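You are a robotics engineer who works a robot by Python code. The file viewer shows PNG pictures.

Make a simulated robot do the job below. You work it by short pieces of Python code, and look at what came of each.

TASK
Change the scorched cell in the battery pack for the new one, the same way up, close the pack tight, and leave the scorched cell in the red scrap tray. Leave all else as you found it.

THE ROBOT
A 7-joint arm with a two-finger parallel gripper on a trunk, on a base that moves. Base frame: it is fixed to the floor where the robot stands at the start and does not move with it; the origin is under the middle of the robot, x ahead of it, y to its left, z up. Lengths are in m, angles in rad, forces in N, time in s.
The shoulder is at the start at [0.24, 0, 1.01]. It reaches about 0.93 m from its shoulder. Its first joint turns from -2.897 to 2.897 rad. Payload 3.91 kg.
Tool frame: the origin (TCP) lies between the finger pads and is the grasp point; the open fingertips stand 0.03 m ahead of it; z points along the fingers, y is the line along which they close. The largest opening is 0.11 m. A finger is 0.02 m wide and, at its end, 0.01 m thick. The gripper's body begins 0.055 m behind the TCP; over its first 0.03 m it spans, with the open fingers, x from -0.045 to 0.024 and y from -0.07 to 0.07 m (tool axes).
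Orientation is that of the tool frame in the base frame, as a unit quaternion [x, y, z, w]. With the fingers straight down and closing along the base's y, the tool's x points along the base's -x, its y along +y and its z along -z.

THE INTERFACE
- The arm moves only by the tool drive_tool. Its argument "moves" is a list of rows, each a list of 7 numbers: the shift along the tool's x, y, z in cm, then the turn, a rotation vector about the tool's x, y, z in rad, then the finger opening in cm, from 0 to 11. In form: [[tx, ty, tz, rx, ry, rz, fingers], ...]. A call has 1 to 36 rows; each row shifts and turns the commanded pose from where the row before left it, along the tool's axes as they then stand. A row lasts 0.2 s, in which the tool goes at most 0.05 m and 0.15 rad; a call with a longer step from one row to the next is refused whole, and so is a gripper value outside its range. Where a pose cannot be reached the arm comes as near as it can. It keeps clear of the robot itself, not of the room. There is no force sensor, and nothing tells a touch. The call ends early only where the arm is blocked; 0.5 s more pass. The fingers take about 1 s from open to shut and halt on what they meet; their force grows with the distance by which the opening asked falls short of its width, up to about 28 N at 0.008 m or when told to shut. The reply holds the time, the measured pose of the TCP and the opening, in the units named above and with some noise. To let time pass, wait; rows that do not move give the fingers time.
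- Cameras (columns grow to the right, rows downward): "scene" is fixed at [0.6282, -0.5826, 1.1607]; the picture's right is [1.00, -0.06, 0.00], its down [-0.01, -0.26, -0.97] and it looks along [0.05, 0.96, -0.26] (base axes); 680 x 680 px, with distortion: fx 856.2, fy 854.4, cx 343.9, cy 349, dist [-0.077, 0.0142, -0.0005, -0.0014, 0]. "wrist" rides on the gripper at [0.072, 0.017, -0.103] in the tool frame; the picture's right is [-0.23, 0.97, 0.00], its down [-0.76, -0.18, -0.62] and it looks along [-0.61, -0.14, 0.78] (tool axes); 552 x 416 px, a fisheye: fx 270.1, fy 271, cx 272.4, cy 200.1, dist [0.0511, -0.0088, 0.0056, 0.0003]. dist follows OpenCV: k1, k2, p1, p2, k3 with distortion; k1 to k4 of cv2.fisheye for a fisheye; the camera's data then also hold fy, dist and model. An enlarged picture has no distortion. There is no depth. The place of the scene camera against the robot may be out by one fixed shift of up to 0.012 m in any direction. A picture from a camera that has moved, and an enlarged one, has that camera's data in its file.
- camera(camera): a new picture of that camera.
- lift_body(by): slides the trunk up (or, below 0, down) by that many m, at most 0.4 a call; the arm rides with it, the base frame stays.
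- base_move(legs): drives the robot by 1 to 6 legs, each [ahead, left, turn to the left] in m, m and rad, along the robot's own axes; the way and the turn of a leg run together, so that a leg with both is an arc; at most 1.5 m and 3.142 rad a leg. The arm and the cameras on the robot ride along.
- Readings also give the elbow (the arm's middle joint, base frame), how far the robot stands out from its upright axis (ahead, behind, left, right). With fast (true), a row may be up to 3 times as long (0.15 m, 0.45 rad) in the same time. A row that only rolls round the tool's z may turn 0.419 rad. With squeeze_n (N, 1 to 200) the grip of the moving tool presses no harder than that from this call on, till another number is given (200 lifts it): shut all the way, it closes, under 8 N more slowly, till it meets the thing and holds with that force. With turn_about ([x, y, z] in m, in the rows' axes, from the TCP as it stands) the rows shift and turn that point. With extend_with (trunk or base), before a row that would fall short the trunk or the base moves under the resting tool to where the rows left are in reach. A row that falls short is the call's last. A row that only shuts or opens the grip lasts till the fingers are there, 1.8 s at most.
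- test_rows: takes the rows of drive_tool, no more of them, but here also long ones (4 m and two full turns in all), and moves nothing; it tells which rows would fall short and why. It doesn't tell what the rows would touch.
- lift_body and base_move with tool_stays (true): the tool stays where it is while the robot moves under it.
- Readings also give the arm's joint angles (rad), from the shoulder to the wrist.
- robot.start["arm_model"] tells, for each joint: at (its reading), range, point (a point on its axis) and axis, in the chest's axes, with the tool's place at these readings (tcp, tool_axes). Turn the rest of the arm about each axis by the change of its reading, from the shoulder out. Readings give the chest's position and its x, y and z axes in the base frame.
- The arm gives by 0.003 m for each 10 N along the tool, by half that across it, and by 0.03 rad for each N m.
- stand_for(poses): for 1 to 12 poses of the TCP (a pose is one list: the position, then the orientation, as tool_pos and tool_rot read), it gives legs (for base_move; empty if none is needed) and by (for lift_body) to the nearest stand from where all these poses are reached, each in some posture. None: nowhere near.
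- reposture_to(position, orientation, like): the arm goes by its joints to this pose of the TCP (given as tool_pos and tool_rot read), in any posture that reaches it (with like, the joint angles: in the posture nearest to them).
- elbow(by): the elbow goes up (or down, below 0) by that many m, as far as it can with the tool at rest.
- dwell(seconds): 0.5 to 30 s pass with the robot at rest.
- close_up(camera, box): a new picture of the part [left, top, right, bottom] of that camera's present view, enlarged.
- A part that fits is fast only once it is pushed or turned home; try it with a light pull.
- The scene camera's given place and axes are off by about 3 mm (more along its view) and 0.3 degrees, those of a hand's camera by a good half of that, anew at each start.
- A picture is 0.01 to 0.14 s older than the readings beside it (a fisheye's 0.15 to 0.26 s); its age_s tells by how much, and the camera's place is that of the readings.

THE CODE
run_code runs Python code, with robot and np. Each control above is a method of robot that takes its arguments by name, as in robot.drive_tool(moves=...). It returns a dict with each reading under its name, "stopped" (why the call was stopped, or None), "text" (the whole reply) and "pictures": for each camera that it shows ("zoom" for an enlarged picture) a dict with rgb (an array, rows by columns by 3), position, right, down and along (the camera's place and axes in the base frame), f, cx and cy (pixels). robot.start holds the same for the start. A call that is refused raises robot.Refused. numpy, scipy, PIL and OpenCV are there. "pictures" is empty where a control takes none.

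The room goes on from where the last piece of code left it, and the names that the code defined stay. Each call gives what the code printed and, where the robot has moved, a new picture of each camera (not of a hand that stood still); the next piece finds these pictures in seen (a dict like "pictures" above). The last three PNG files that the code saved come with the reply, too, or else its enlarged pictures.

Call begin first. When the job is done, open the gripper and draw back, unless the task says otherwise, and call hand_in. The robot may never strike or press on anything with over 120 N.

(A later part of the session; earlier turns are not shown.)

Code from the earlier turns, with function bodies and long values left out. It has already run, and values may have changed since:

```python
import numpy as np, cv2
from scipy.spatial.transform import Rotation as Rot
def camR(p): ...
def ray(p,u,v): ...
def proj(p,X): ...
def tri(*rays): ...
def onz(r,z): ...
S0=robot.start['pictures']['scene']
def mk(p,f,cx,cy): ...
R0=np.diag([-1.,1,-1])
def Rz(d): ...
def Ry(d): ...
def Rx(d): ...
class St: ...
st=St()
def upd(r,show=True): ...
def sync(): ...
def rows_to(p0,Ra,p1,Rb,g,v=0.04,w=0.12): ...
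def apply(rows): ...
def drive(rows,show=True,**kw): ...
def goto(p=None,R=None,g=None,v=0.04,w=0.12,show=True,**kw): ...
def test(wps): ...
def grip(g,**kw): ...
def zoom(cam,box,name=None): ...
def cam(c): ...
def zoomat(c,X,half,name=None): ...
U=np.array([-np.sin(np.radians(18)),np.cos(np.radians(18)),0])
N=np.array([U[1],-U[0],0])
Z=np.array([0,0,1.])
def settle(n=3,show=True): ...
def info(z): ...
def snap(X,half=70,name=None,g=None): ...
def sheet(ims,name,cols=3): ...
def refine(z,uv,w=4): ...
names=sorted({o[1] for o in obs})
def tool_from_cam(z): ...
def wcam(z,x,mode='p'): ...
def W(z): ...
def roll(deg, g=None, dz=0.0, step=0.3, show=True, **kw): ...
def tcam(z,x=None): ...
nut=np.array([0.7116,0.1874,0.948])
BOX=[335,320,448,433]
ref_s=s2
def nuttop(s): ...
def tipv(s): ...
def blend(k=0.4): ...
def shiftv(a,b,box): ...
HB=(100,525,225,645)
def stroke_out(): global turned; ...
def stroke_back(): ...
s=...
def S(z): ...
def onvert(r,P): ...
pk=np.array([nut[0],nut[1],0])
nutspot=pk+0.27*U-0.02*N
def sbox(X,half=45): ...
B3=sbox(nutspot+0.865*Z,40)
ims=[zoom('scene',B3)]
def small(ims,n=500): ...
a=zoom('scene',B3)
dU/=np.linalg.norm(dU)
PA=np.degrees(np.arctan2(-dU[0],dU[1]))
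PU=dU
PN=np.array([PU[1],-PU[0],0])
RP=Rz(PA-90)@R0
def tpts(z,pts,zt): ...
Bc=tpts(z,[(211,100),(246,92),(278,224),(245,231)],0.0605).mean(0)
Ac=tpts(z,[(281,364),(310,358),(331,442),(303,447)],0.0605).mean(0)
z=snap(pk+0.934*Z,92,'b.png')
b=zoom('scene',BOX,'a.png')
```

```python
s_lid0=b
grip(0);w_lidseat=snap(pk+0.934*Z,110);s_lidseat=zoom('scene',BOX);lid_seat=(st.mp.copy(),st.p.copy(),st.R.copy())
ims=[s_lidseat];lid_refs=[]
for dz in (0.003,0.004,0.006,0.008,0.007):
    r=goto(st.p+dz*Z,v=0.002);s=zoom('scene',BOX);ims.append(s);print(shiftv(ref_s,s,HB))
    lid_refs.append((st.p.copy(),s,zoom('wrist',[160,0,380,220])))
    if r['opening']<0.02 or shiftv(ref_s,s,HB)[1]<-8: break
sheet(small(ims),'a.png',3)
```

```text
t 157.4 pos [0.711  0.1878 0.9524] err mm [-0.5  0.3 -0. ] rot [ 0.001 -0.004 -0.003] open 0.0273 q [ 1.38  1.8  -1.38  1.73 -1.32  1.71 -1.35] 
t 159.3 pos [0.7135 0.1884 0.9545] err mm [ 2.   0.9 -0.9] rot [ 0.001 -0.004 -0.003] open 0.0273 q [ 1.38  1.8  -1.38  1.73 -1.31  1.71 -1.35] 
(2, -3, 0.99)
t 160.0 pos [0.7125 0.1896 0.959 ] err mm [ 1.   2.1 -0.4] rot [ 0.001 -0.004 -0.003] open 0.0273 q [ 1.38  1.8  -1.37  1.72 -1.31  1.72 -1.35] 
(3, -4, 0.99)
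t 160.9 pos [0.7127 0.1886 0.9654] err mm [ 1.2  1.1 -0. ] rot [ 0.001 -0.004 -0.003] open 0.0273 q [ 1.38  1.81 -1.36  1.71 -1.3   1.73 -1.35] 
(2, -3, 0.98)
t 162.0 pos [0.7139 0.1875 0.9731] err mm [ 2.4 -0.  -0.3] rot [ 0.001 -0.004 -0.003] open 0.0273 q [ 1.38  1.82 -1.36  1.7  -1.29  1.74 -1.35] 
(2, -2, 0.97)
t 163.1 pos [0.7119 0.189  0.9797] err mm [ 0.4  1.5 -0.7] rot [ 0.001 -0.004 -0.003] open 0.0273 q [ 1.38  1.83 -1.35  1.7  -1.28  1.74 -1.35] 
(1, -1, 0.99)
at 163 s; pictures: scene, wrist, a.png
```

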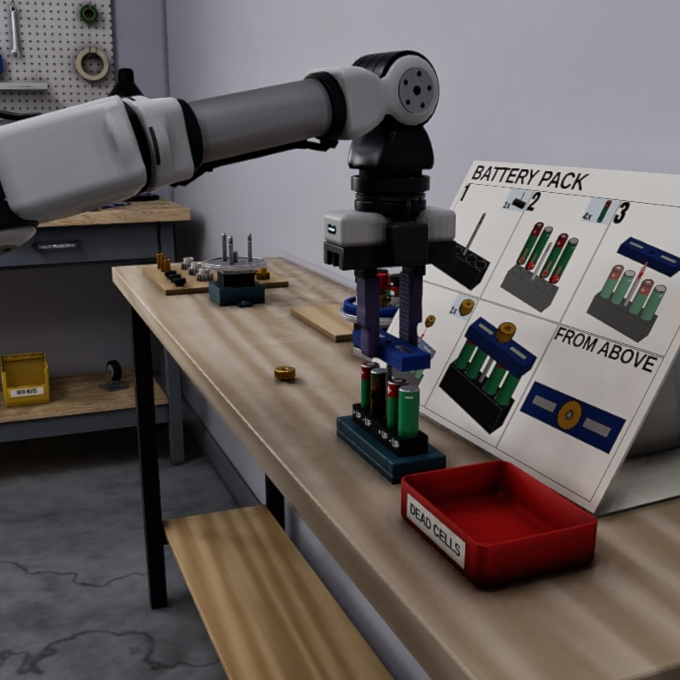

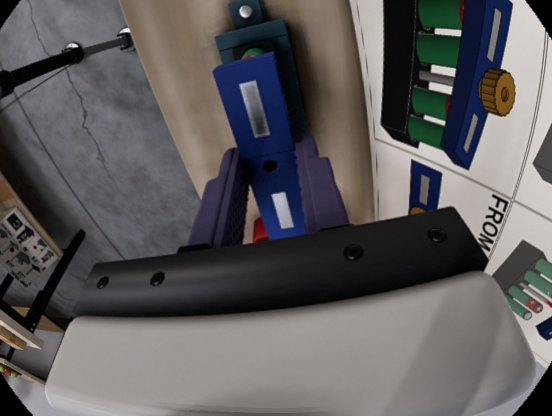

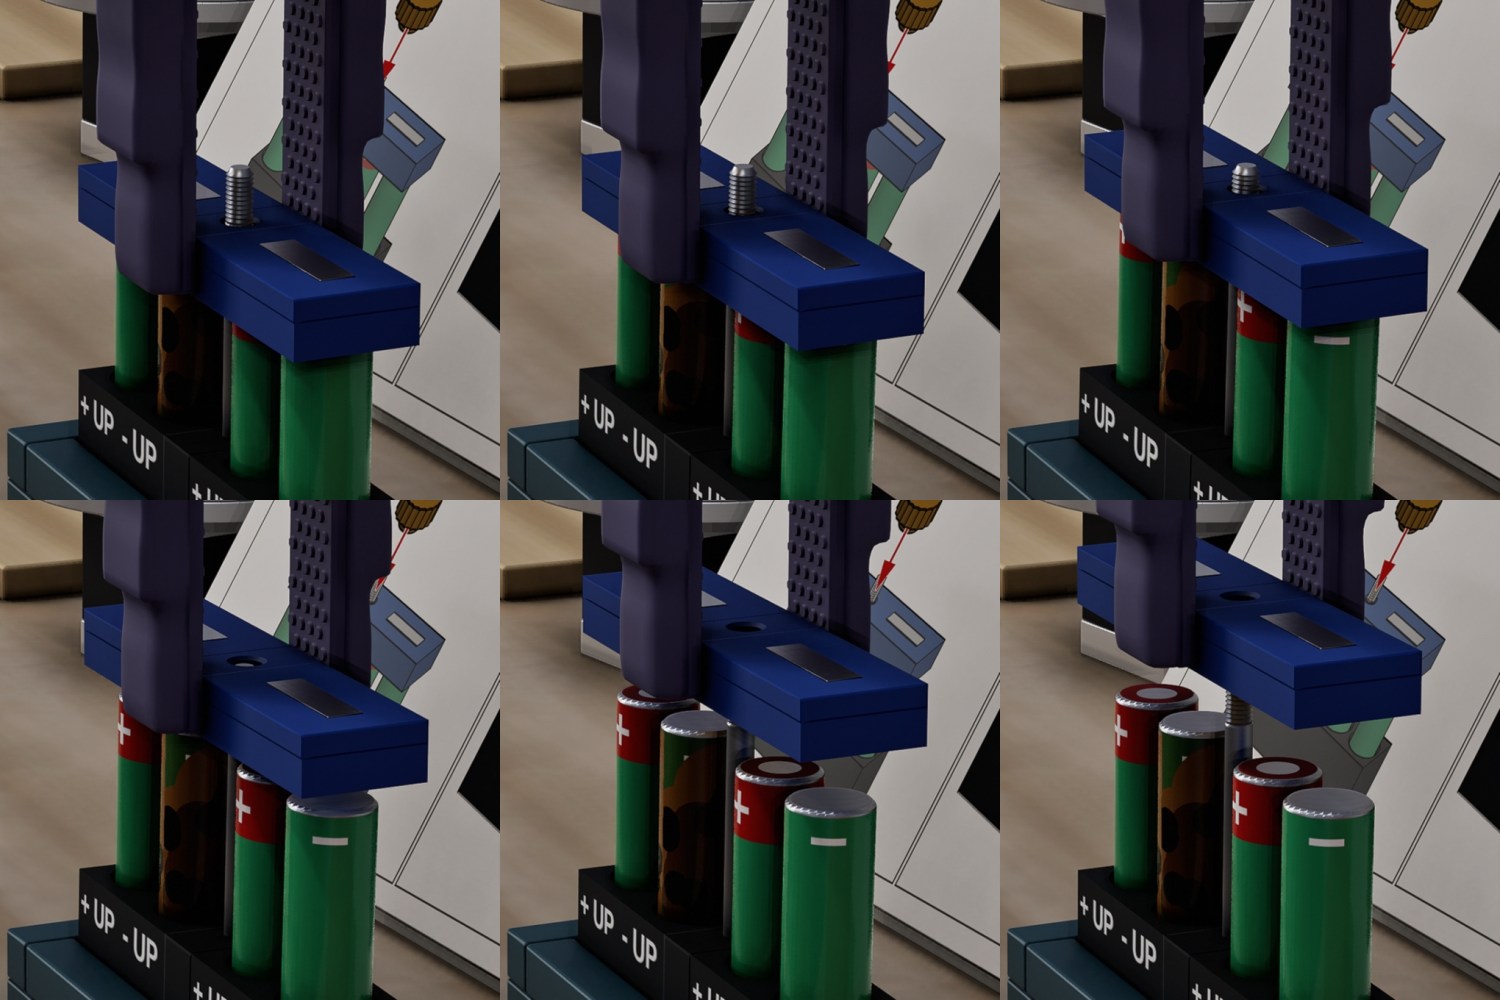

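```python
goto(st.p+0.015*Z,v=0.005)
lidspot=pk+0.17*PU-0.015*PN
goto(lidspot+0.995*Z,v=0.02);blend(0.3)
goto(lidspot+0.91*Z,v=0.02);blend(0.3)
goto(lidspot+0.887*Z,v=0.008);blend(0.3)
B4=sbox(lidspot+0.865*Z,50)
ims=[zoom('scene',B4)]
for i in range(5):
    r=goto(st.p-0.002*Z,v=0.002);ims.append(zoom('scene',B4));sv=shiftv(ims[-2],ims[-1],(220,150,460,380));print(sv)
    if sv[1]<7: break
sheet(small(ims),'a.png',3)
```

```text
t 164.1 pos [0.7101 0.189  0.996 ] err mm [-1.4  1.5  0.6] rot [ 0.001 -0.004 -0.003] open 0.0273 q [ 1.37  1.85 -1.33  1.68 -1.26  1.77 -1.36] 
t 166.2 pos [0.6401 0.3423 0.9923] err mm [-0.3 -0.2 -2.7] rot [-0.001 -0.007 -0.001] open 0.0273 q [ 1.26  1.91 -1.26  2.01 -1.13  1.68 -0.91] 
t 167.6 pos [0.6407 0.342  0.9094] err mm [ 0.3 -0.5 -0.6] rot [ 0.002 -0.005 -0.001] open 0.0273 q [ 1.27  1.82 -1.42  2.11 -1.28  1.57 -0.87] 
t 168.6 pos [0.6407 0.3438 0.8864] err mm [ 0.3  1.3 -0.6] rot [ 0.001 -0.    -0.001] open 0.0273 q [ 1.26  1.79 -1.46  2.13 -1.33  1.54 -0.86] 
t 169.1 pos [0.6417 0.3439 0.8853] err mm [1.2 1.  0.5] rot [ 0.001 -0.    -0.   ] open 0.0273 q [ 1.26  1.79 -1.47  2.12 -1.33  1.54 -0.86] 
(7, 12, 1.0)
t 169.6 pos [0.6391 0.3434 0.8828] err mm [-1.4  0.5 -0. ] rot [ 0.001 -0.    -0.   ] open 0.0273 q [ 1.26  1.79 -1.47  2.13 -1.34  1.54 -0.86] 
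(0, 7, 1.0)
t 170.2 pos [0.6407 0.3436 0.882 ] err mm [0.2 0.7 1.2] rot [ 0.001 -0.003 -0.002] open 0.0273 q [ 1.26  1.78 -1.47  2.13 -1.34  1.53 -0.86] 
(-6, 13, 1.0)
t 170.5 pos [0.6407 0.3436 0.882 ] err mm [0.2 0.7 3.2] rot [ 0.003  0.    -0.002] open 0.0273 q [ 1.26  1.78 -1.47  2.13 -1.34  1.53 -0.86] 
(0, 0, 1.0)
at 171 s; pictures: scene, wrist, a.png
```

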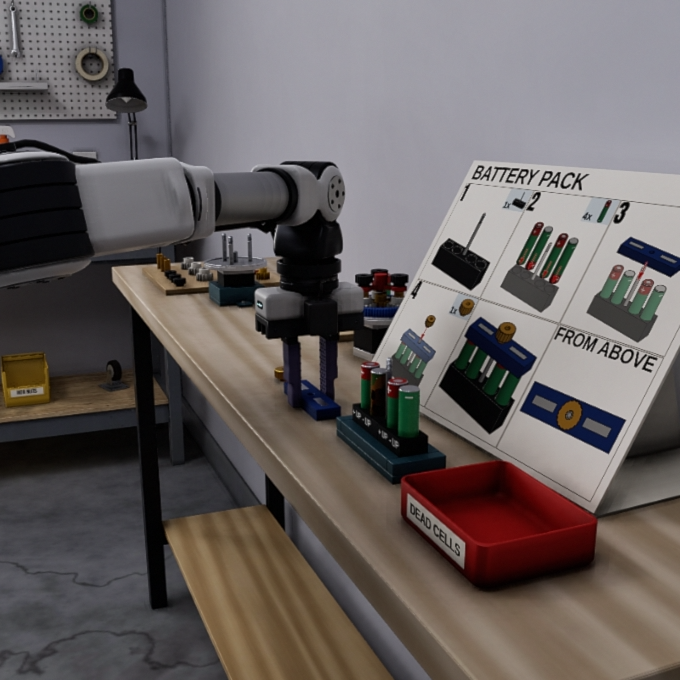

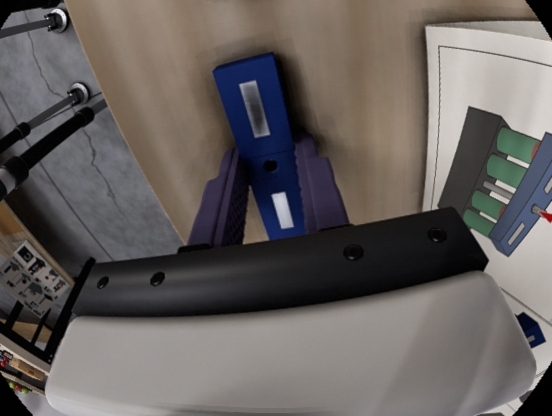

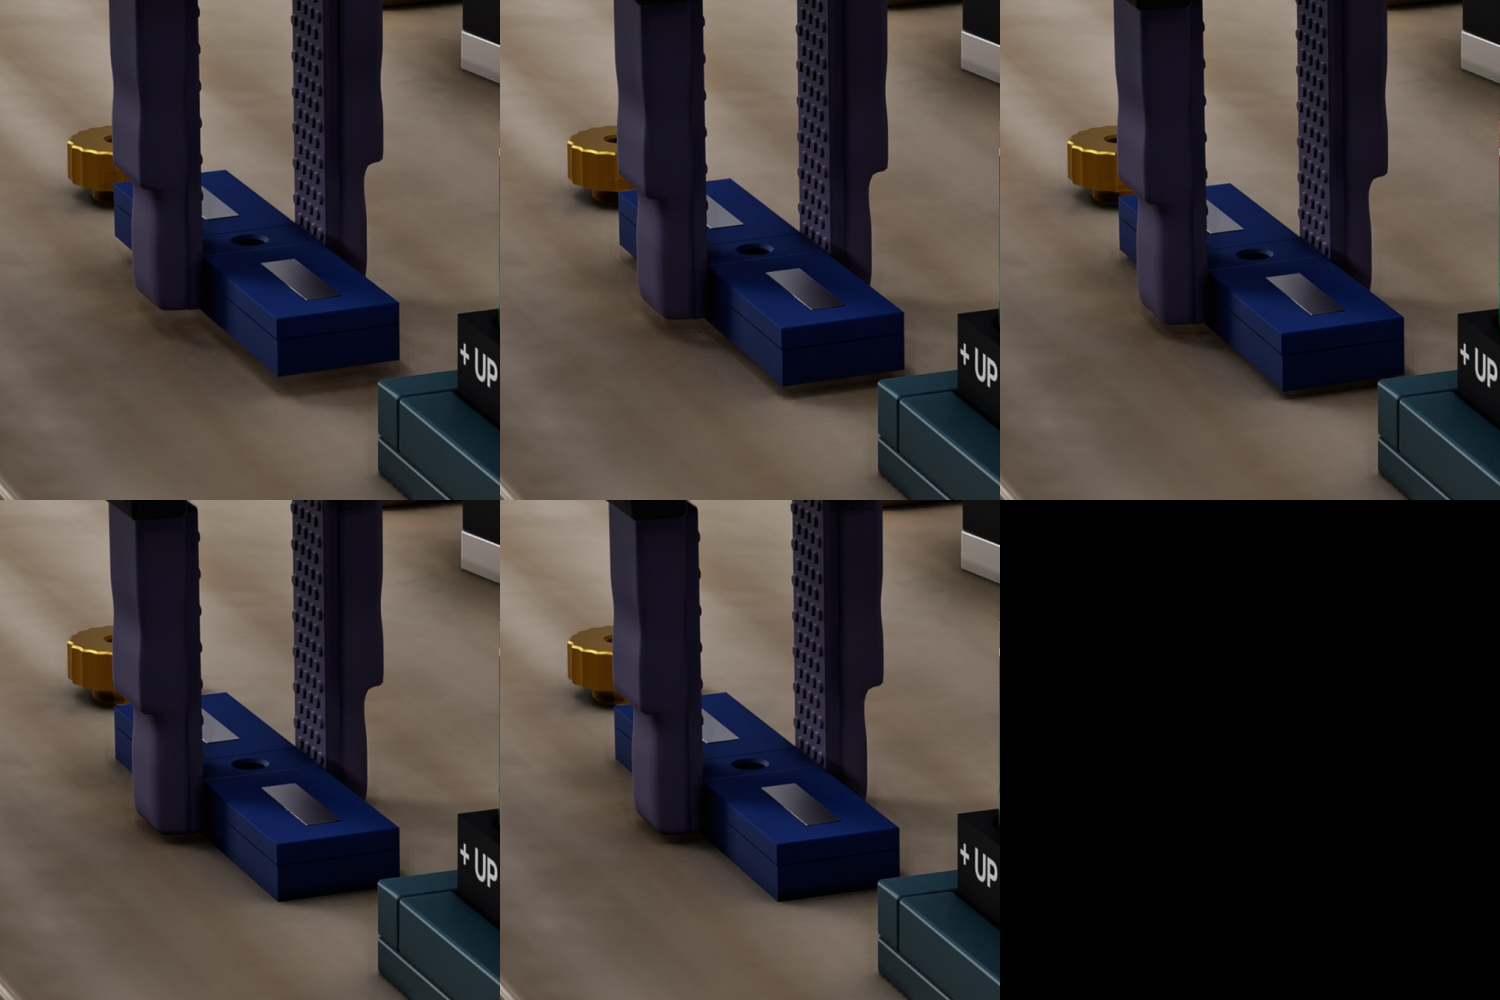

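```python
goto(st.p+0.0022*Z);lid_park=(st.mp.copy(),st.R.copy());s_lidpark=zoom('scene',B4);w_lidpark=snap(st.p-0.018*Z,110)
grip(4.5);blend(0.4)
goto(st.p+0.11*Z,v=0.025);blend(0.3)
old=pk+0.0185*PU
v4=[]
for R in (Rz(PA)@R0,RP):
    goto(old+0.99*Z,R,g=6);blend(0.3);v4.append(snap(old+0.925*Z,80))
s4=zoom('scene',[335,340,448,453],'b.png');print(info(s4))
sheet(v4,'a.png',2)
```

```text
t 170.9 pos [0.6407 0.3436 0.882 ] err mm [0.2 0.7 1. ] rot [ 0.003  0.    -0.002] open 0.0273 q [ 1.26  1.78 -1.47  2.13 -1.34  1.53 -0.86] 
t 172.5 pos [0.6406 0.3436 0.882 ] err mm [0.1 0.7 1. ] rot [ 0.001 -0.    -0.002] open 0.0445 q [ 1.26  1.78 -1.47  2.13 -1.34  1.53 -0.86] 
t 174.1 pos [0.6405 0.3425 0.9882] err mm [-0.  -0.7 -3.2] rot [ 0.    -0.    -0.001] open 0.0445 q [ 1.26  1.9  -1.26  2.02 -1.14  1.68 -0.9 ] 
t 177.2 pos [0.707  0.2056 0.9926] err mm [1.6 0.8 2.6] rot [0.002 0.    0.003] open 0.0598 q [ 1.34  1.78 -1.26  1.71 -1.31  1.84 -2.87] 
t 181.4 pos [0.7074 0.2053 0.9895] err mm [ 2.   0.5 -0.5] rot [-0.004  0.005  0.003] open 0.0598 q [ 1.37  1.92 -1.39  1.71 -1.19  1.69 -1.35] 
{'f': 5126.8, 'cx': 53.8, 'cy': 54.0}
at 182 s; pictures: scene, wrist, b.png, a.png
```

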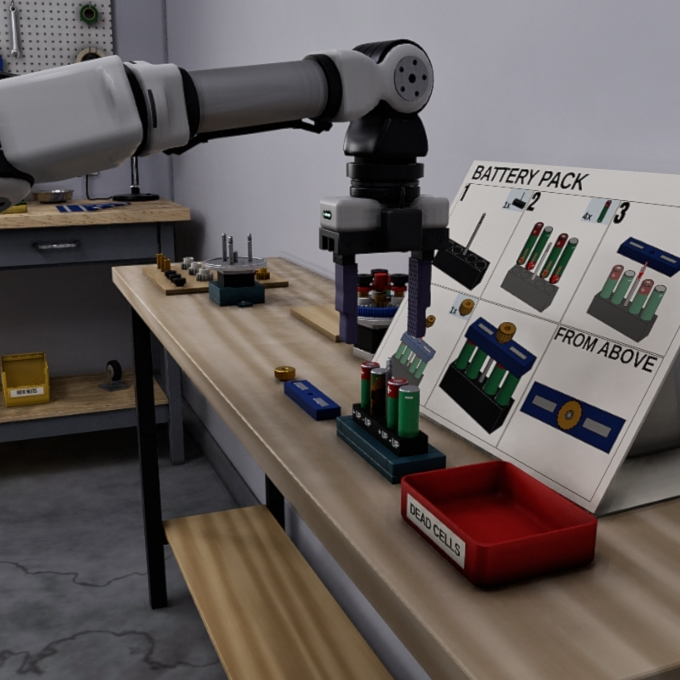

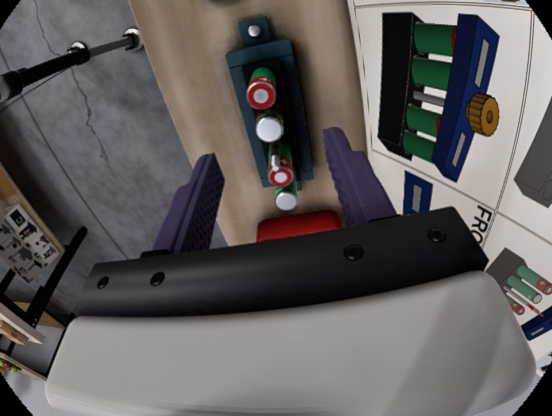

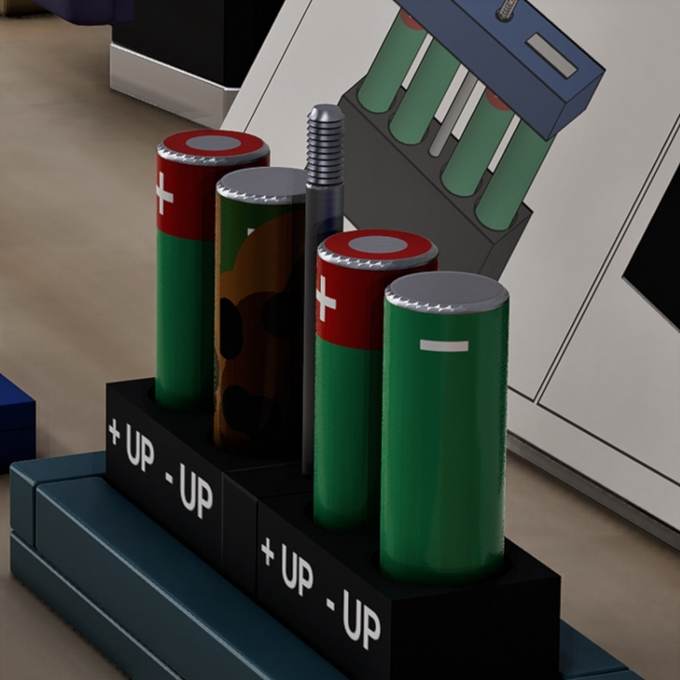

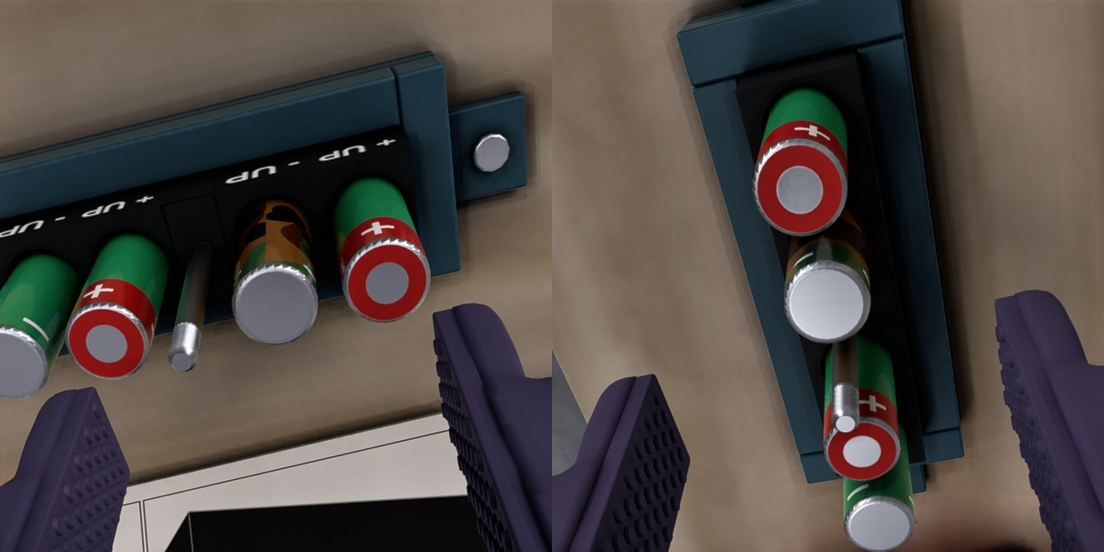

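```python
a,b=W(v4[0]),W(v4[1])
P={}
for n,(p,q,sc) in dict(c1=((387,283),(799,190),(213,143)),c2=((275,307),(827,305),(274,181)),c3=((106,343),(861,451),(378,245)),stud=((182,361),(845,424),(326,109))).items():
    P[n],e=tri(ray(a,*p),ray(b,q[0]-552,q[1]),ray(S(s4),*sc));print(n,P[n],e,'U',(P[n]-pk)@PU,'N',(P[n]-pk)@PN)
print('holder top',tri(ray(S(s4),106,383),ray(b,737-552,79)),onvert(ray(S(s4),391,600),pk-0.056*PU-0.014*PN))
old=np.r_[P['c2'][:2],0]
goto(old+0.99*Z,RP,g=3.2);blend(0.3)
goto(old+0.940*Z,v=0.01);blend(0.3)
z=snap(old+0.925*Z,60,'b.png');s=zoom('scene',[335,340,448,453],'a.png')
```

```text
c1 [0.6972 0.2276 0.9285] [0.0003 0.0006 0.0004] U 0.04271873358504763 N -1.3969725575060166e-05
c2 [0.7054 0.2047 0.9285] [0.0003 0.0004 0.0002] U 0.018359141661334892 N -5.5186391303219905e-05
c3 [0.7181 0.1685 0.9286] [0.0004 0.0003 0.0002] U -0.019975057439754102 N -0.00021616763967870992
stud [0.7117 0.1863 0.9456] [0.0005 0.0004 0.0003] U -0.0010932351957864798 N -0.0002947773920567701
holder top (array([0.6802, 0.2369, 0.8839]), array([0.0005, 0.0005])) [0.7162 0.1301 0.885 ]
t 183.1 pos [0.7053 0.2047 0.9903] err mm [-0.1  0.   0.3] rot [-0.005 -0.007 -0.001] open 0.0317 q [ 1.38  1.92 -1.39  1.72 -1.2   1.68 -1.34] 
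t 184.7 pos [0.7065 0.2052 0.9409] err mm [1.1 0.5 0.9] rot [-0.004 -0.002 -0.001] open 0.0317 q [ 1.39  1.86 -1.46  1.78 -1.26  1.62 -1.32]
at 186 s; pictures: scene, wrist, b.png, a.png
```

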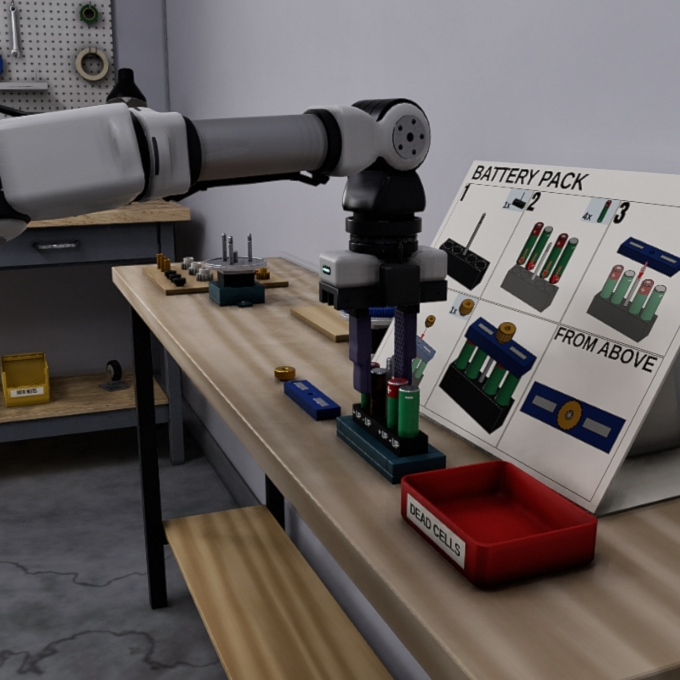

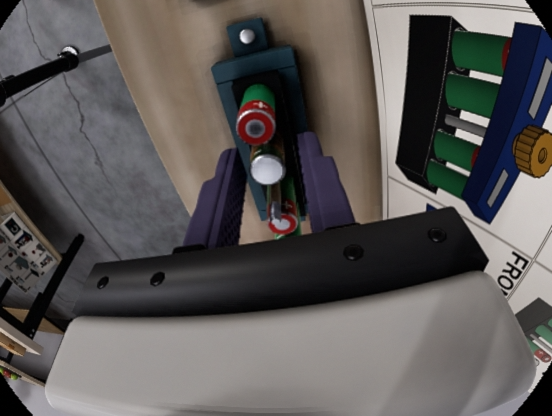

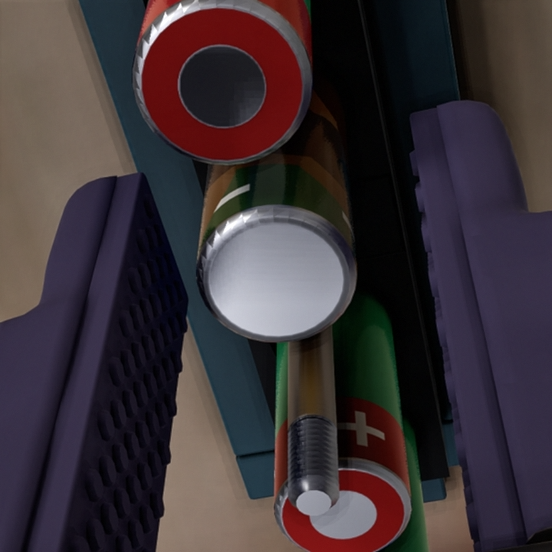

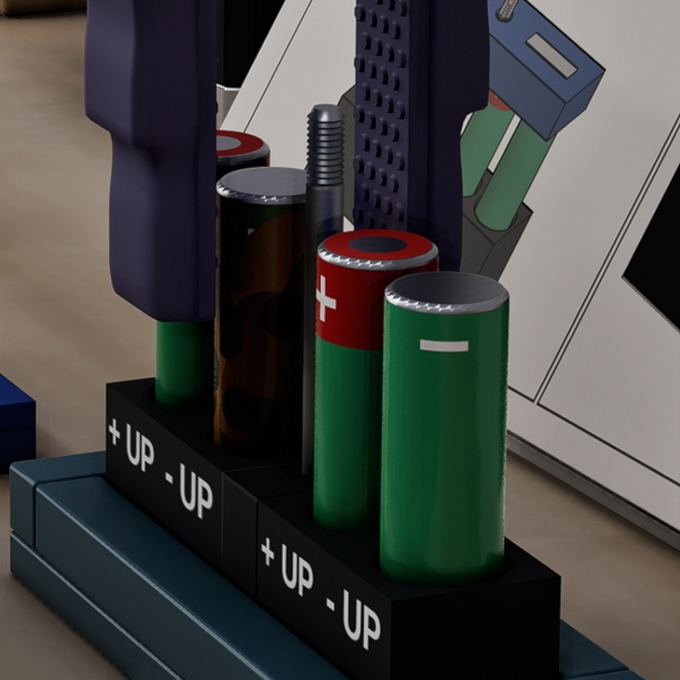

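```python
BX=[335,340,448,453]
st.p+=0.0010*PN
goto(st.p-0.0018*PN)
grip(0);w_old=snap(old+0.925*Z,60);s_old=zoom('scene',BX);old_seat=(st.mp.copy(),st.p.copy())
HB2=(100,405,225,525)
ims=[s_old]
for dz in (0.004,0.008,0.010,0.012):
    r=goto(st.p+dz*Z,v=0.003);s=zoom('scene',BX);ims.append(s);sv=shiftv(s4,s,HB2);print(sv)
    if r['opening']<0.012 or sv[1]<-8: break
sheet(small(ims),'a.png',3)
```

```text
t 186.2 pos [0.706  0.2042 0.9403] err mm [ 1.  -0.4  0. ] rot [-0.002 -0.004 -0.001] open 0.0317 q [ 1.39  1.86 -1.45  1.79 -1.26  1.62 -1.32] 
t 187.0 pos [0.706  0.2042 0.9403] err mm [ 1.  -0.4  0. ] rot [-0.002 -0.004 -0.001] open 0.0171 q [ 1.39  1.86 -1.45  1.79 -1.26  1.62 -1.32] 
t 188.7 pos [0.705  0.2049 0.9438] err mm [ 0.   0.3 -0.5] rot [-0.002 -0.004 -0.001] open 0.0168 q [ 1.39  1.87 -1.45  1.78 -1.26  1.62 -1.32] 
(0, 0, 1.0)
t 189.9 pos [0.7063 0.2045 0.9523] err mm [ 1.3 -0.1  0. ] rot [-0.001 -0.002 -0.003] open 0.0168 q [ 1.39  1.88 -1.44  1.78 -1.25  1.64 -1.32] 
(-4, 0, 0.99)
t 191.1 pos [0.7052 0.206  0.9639] err mm [0.2 1.4 1.6] rot [ 0.004  0.001 -0.001] open 0.0168 q [ 1.39  1.89 -1.42  1.76 -1.23  1.65 -1.33] 
(-4, 0, 0.98)
t 192.1 pos [0.7029 0.2051 0.9744] err mm [-2.1  0.5  0.1] rot [ 0.004  0.001 -0.002] open 0.0168 q [ 1.39  1.9  -1.4   1.75 -1.21  1.67 -1.33] 
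(-4, 0, 0.98)
at 192 s; pictures: scene, wrist, a.png
```

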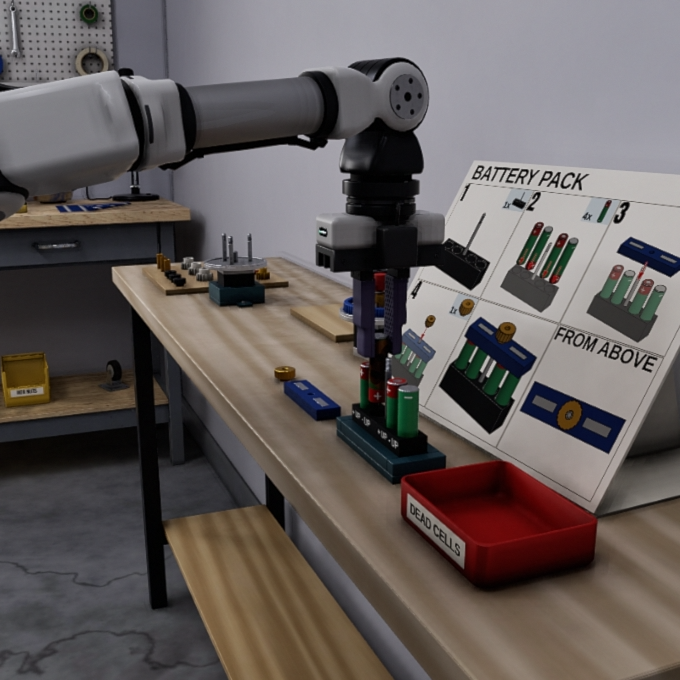

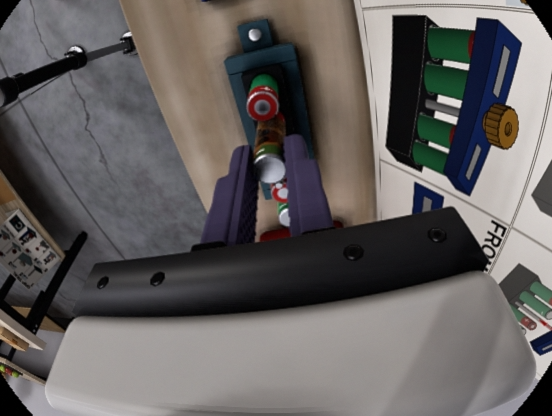

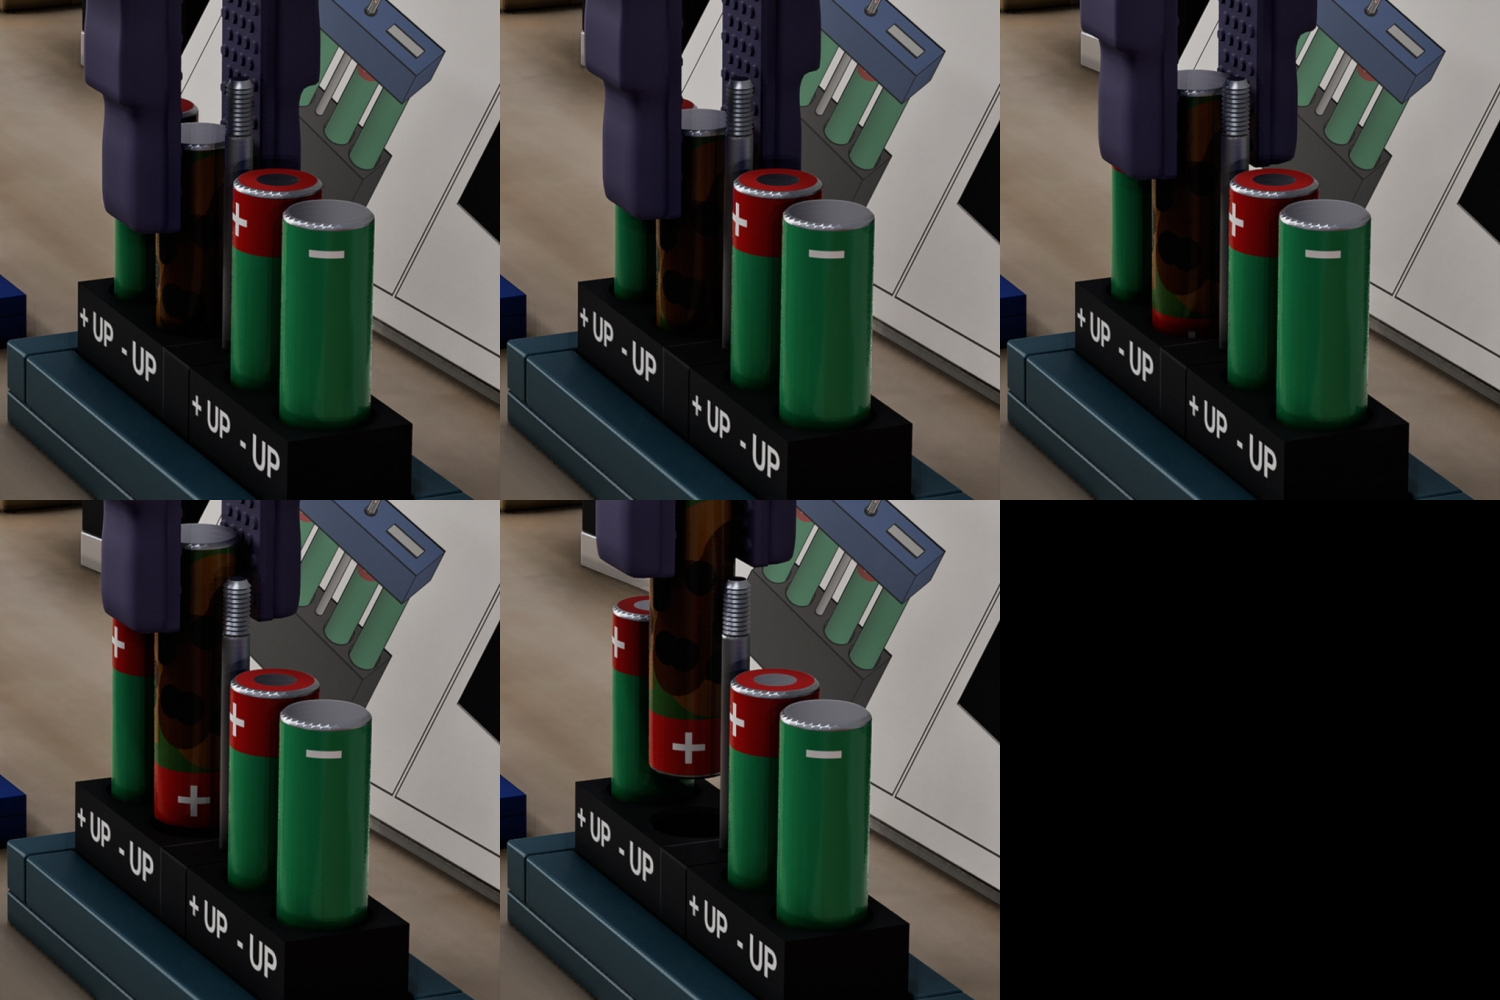

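```python
goto(old+1.045*Z,v=0.01);blend(0.3)
s_empty=zoom('scene',BX)
tray=np.array([0.778,0.012,0])
test([(tray-0.04*N+1.045*Z,RP),(tray-0.04*N+1.045*Z,Rz(-162)@R0),(tray-0.03*N+0.90*Z,Rz(18)@Ry(-35)@Rz(-180)@R0)])
goto(tray+0.02*U-0.05*N+1.045*Z,v=0.025);blend(0.3)
t1=snap(tray+0.86*Z,110,'a.png');print(info(t1))
t2=zoom('scene',[390,420,610,640],'b.png');print(info(t2))
```

```text
t 194.1 pos [0.7029 0.2069 1.0457] err mm [-2.5  2.2  0.7] rot [ 0.004  0.001 -0.002] open 0.0168 q [ 1.37  2.   -1.33  1.64 -1.12  1.76 -1.37] 
every row is in reach
t 196.2 pos [0.7259 0.0145 1.0471] err mm [ 1.6 -1.1  2.1] rot [ 0.003  0.001 -0.001] open 0.0168 q [ 1.4   1.93 -1.4   1.18 -1.29  1.85 -1.89] 
{'f': 510.7, 'cx': 146.6, 'cy': 510.2}
{'f': 2578.9, 'cx': -137.9, 'cy': -214.5}
at 197 s; pictures: scene, wrist, a.png, b.png
```

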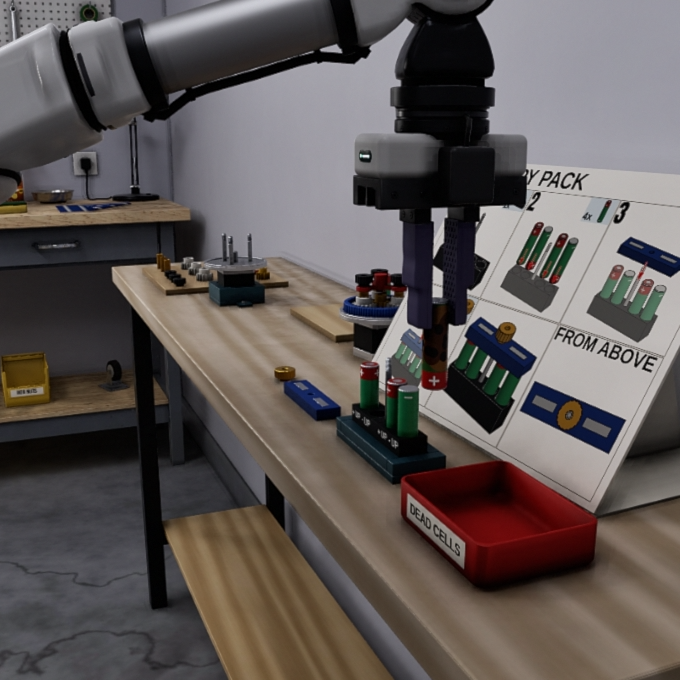

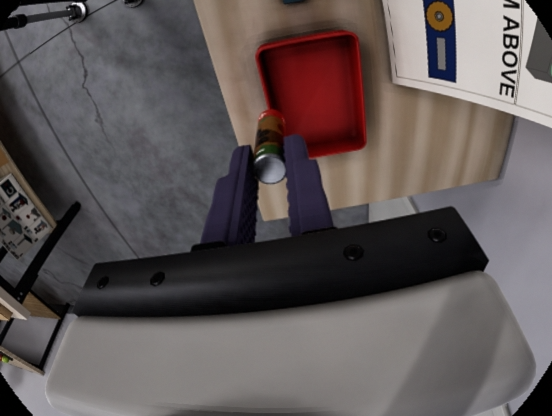

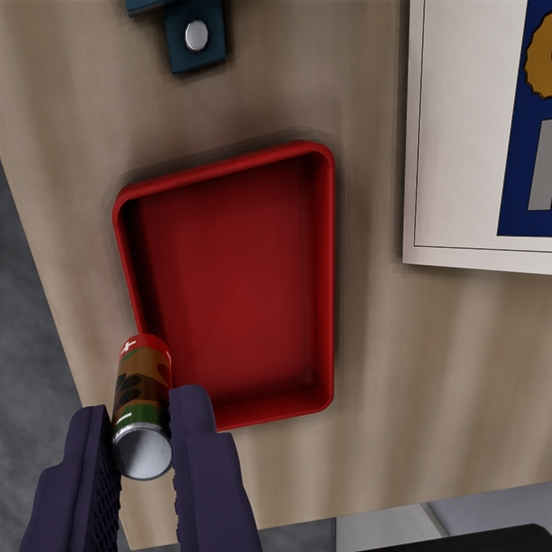

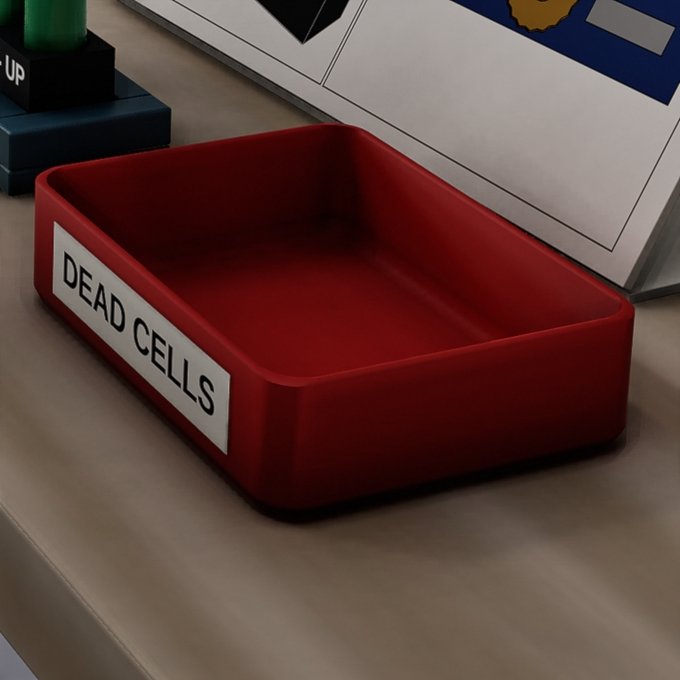

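```python
a=W(t1);b=S(t2)
for n,(p,q) in dict(FL=((116,205),(40,172)),BL=((331,150),(345,124)),BR=((329,407),(634,303))).items():
    X,e=tri(ray(a,*p),ray(b,*q));print(n,X,e,'U',X@PU,'N',X@PN)
for q in [(40,172),(345,124),(634,303),(285,386)]:
    X=onz(ray(b,*q),0.885);print(X,'U',X@PU,'N',X@PN)
print('card corner',onz(ray(a,404,263),0.852), 'pk',pk@PU,pk@PN)
print('tray foot',onvert(ray(b,290,520),onz(ray(b,285,386),0.885)))
```

```text
FL [0.7085 0.0513 0.8836] [0.0006 0.0006] U -0.18951116838629564 N 0.684585538092801
BL [0.7988 0.0831 0.8822] [0.0001 0.0001] U -0.18990197135224643 N 0.780299896688474
BR [ 0.8395 -0.0347  0.8839] [0.0006 0.0006] U -0.3144880040687958 N 0.7790876287961674
[0.7086 0.048  0.885 ] U -0.19264414680362163 N 0.6836252443491373
[0.7972 0.0764 0.885 ] U -0.19569613559517374 N 0.7765406607178181
[ 0.8393 -0.0363  0.885 ] U -0.31600741903591173 N 0.7784124129368437
[ 0.7483 -0.0721  0.885 ] U -0.31910385050135054 N 0.680708877176957
card corner [0.8644 0.0389 0.852 ] pk -0.062376150973963394 0.7332138404242472
tray foot [ 0.7507 -0.0726  0.8521]
at 197 s; pictures: none, as the robot has not moved
```

```python
def UN(u,n,z): return u*PU+n*PN+z*Z
def about(ax,deg): return Rot.from_rotvec(np.array(ax)*np.radians(deg)).as_matrix()
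def axis(ph): return np.sin(np.radians(ph))*PU+np.cos(np.radians(ph))*Z
RL=about(PN,-30)@Rz(PA-270)@R0; print(-RL[:,2],axis(30),RL[:,0])
edge=UN(-0.295,0.7315,0.854)
def tcp_for(ph):
    c,s_=np.cos(np.radians(ph)),np.sin(np.radians(ph))
    return edge+0.009*(-c*PU+s_*Z)+0.056*axis(ph)+0.0208*axis(30)
p0=st.p.copy()
test([(p0,Rz(PA-180)@R0),(p0,Rz(PA-270)@R0),(tcp_for(30)+0.07*Z,RL),(tcp_for(30),RL),(tcp_for(83),RL)])
roll(-180,step=0.2)
goto(tcp_for(30)+0.07*Z,RL,v=0.02,w=0.08);blend(0.3)
goto(tcp_for(30)+0.004*Z,RL,v=0.012);blend(0.3)
BT=[390,380,610,600]
a=zoom('scene',BT);b=snap(st.p+st.R[:,2]*0.04,100);sheet([a,b],'a.png',2)
```

```text
[-0.1679  0.471   0.866 ] [-0.1679  0.471   0.866 ] [ 0.2907 -0.8158  0.5   ]
every row is in reach
t 200.7 pos [0.7252 0.0149 1.0438] err mm [ 0.4 -0.3 -1.8] rot [ 0.001 -0.004  0.003] open 0.0168 q [ 1.42  2.   -1.5   1.2  -1.19  1.78  1.24] 
t 202.6 pos [ 0.7792 -0.0044  0.993 ] err mm [ 1.4 -0.9 -2. ] rot [ 0.003 -0.004  0.009] open 0.0168 q [ 1.39  1.94 -1.57  1.44 -1.72  1.55  1.45] 
t 204.1 pos [ 0.779  -0.0034  0.9261] err mm [ 1.2  0.1 -2.9] rot [ 0.007 -0.001  0.001] open 0.0168 q [ 1.4   1.86 -1.64  1.51 -1.79  1.49  1.53]
at 205 s; pictures: scene, wrist, a.png
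```

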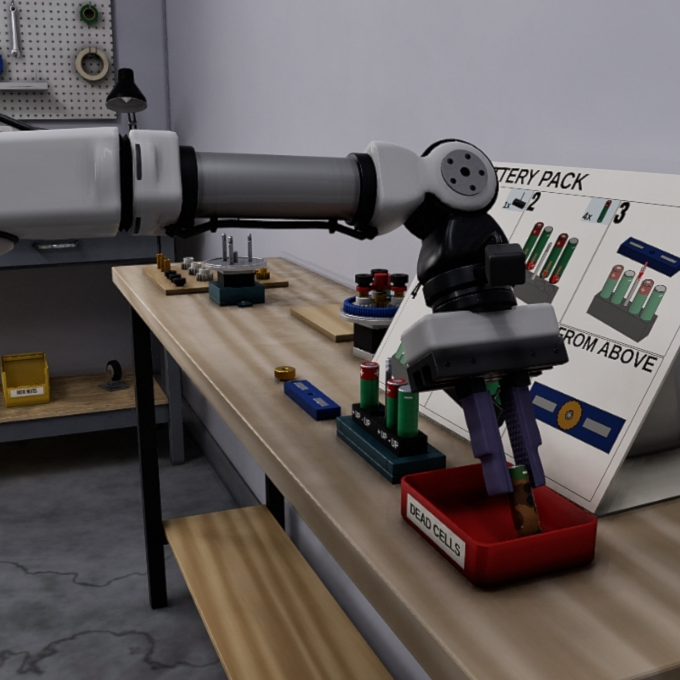

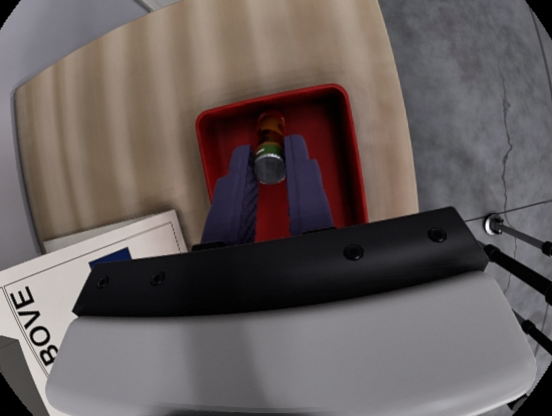

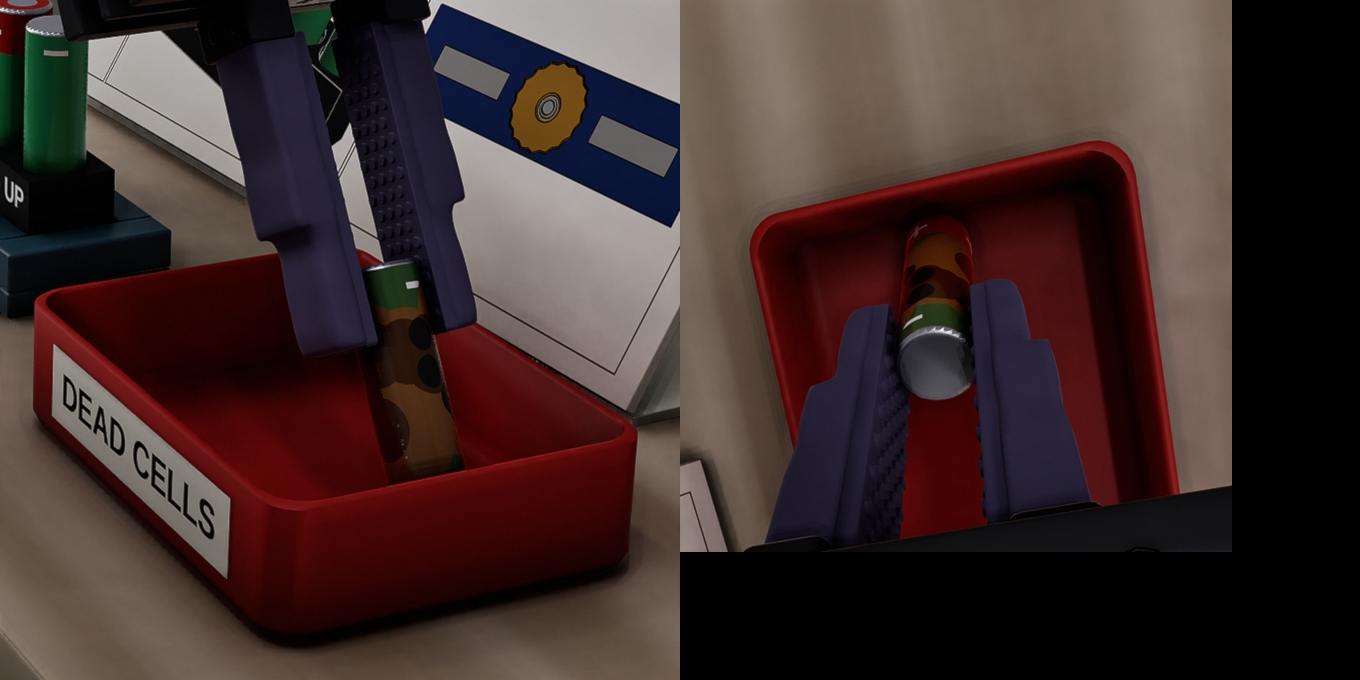

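```python
st.p[2]-=0.001
goto(tcp_for(30)+0.0005*Z,RL,v=0.002)
drive([[0,0,0,0,0,0,0]]*3,squeeze_n=4)
ims=[]
def path(ps,Rs=None,g=None,v=0.005,w=0.06,**kw):
    rows=[];p,R=st.p,st.R
    for i,p1 in enumerate(ps):
        R1=R if Rs is None else Rs[i]
        rows+=rows_to(p,R,np.array(p1),R1,st.g if g is None else g,v,w);p,R=np.array(p1),R1
    return drive(rows,**kw)
path([tcp_for(ph) for ph in range(33,56,3)])
a=zoom('scene',BT);b=snap(st.p+st.R[:,2]*0.04,100);sheet([a,b],'a.png',2)
```

```text
t 205.6 pos [ 0.7769 -0.002   0.9245] err mm [-0.9  1.5 -1. ] rot [-0.003 -0.001  0.001] open 0.0168 q [ 1.4   1.87 -1.65  1.52 -1.8   1.49  1.54] 
t 206.3 pos [ 0.7768 -0.0021  0.9243] err mm [-1.   1.4 -1.2] rot [-0.004  0.001  0.   ] open 0.0179 q [ 1.4   1.86 -1.65  1.52 -1.8   1.49  1.54] 
t 208.2 pos [0.7697 0.0172 0.9141] err mm [-1.5  2.   1.9] rot [-0.006 -0.002  0.001] open 0.018 q [ 1.4   1.86 -1.66  1.59 -1.81  1.49  1.61]
at 209 s; pictures: scene, wrist, a.png
```

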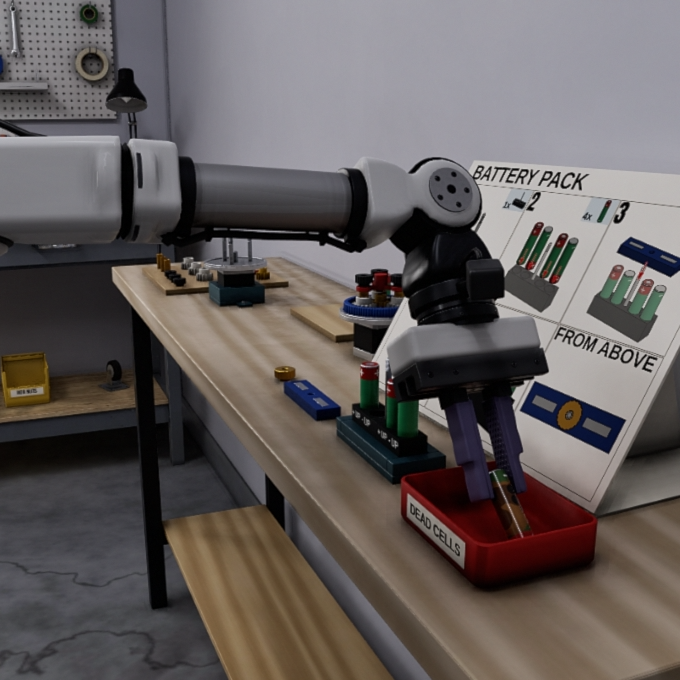

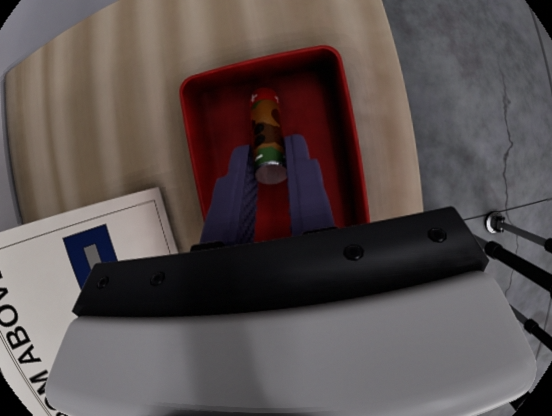

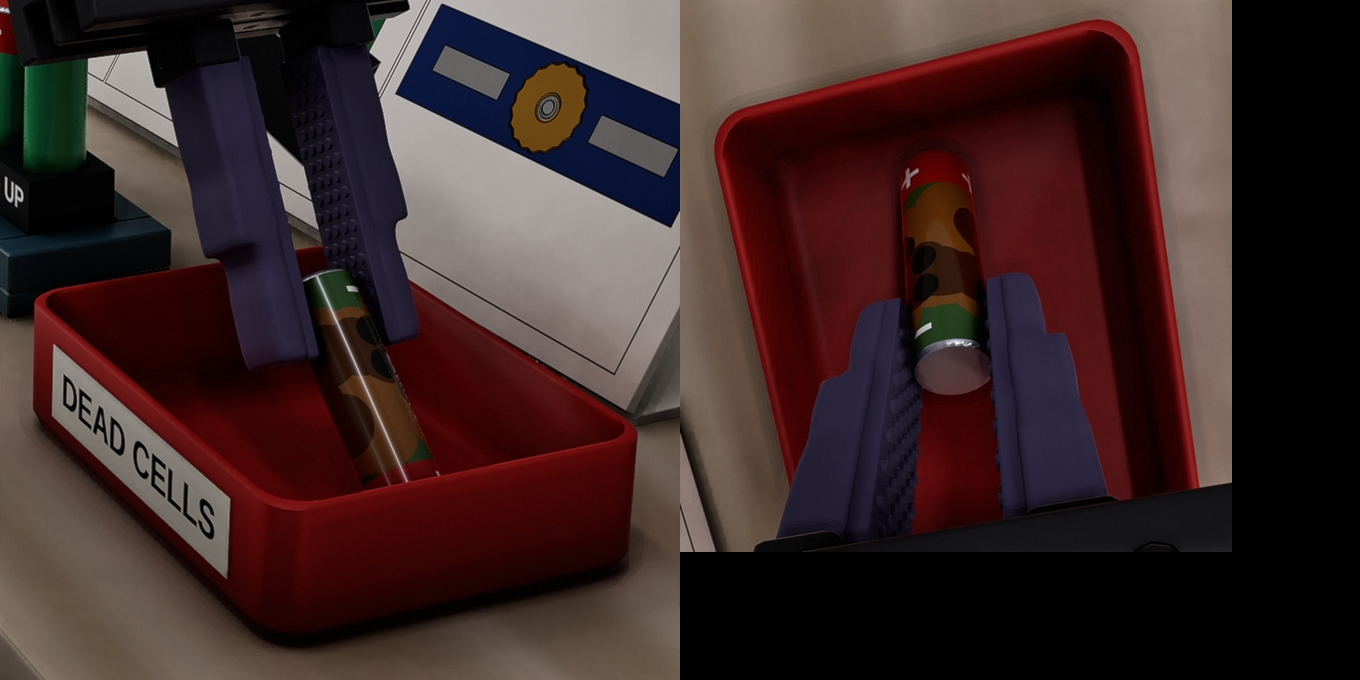

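```python
path([tcp_for(ph) for ph in range(57,85,3)])
a=zoom('scene',BT);b=snap(st.p+st.R[:,2]*0.04,100)
grip(2.3);robot.dwell(seconds=1);grip(3.2);blend(0.3)
goto(st.p+0.06*Z-0.01*PU,v=0.015,squeeze_n=200);blend(0.3)
c=zoom('scene',BT);d=snap(edge+0.03*PU,100);sheet([a,b,c,d],'a.png',2)
```

```text
t 211.5 pos [0.7653 0.0296 0.8885] err mm [-0.9  0.5  1.7] rot [-0.008 -0.001 -0.001] open 0.0178 q [ 1.4   1.84 -1.68  1.64 -1.84  1.48  1.67] 
t 214.0 pos [0.7658 0.0274 0.8869] err mm [-0.4 -1.7  0.1] rot [ 0.002 -0.002  0.001] open 0.0249 q [ 1.4   1.83 -1.68  1.64 -1.84  1.48  1.66] 
t 215.8 pos [0.7658 0.0274 0.8869] err mm [-0.4 -1.7  0.1] rot [ 0.002 -0.002  0.001] open 0.0318 q [ 1.4   1.83 -1.68  1.64 -1.84  1.48  1.66] 
t 217.2 pos [0.7701 0.0205 0.9471] err mm [0.7 1.3 0.3] rot [ 0.001 -0.001  0.001] open 0.0318 q [ 1.4   1.9  -1.61  1.57 -1.76  1.53  1.58]
at 218 s; pictures: scene, wrist, a.png
```

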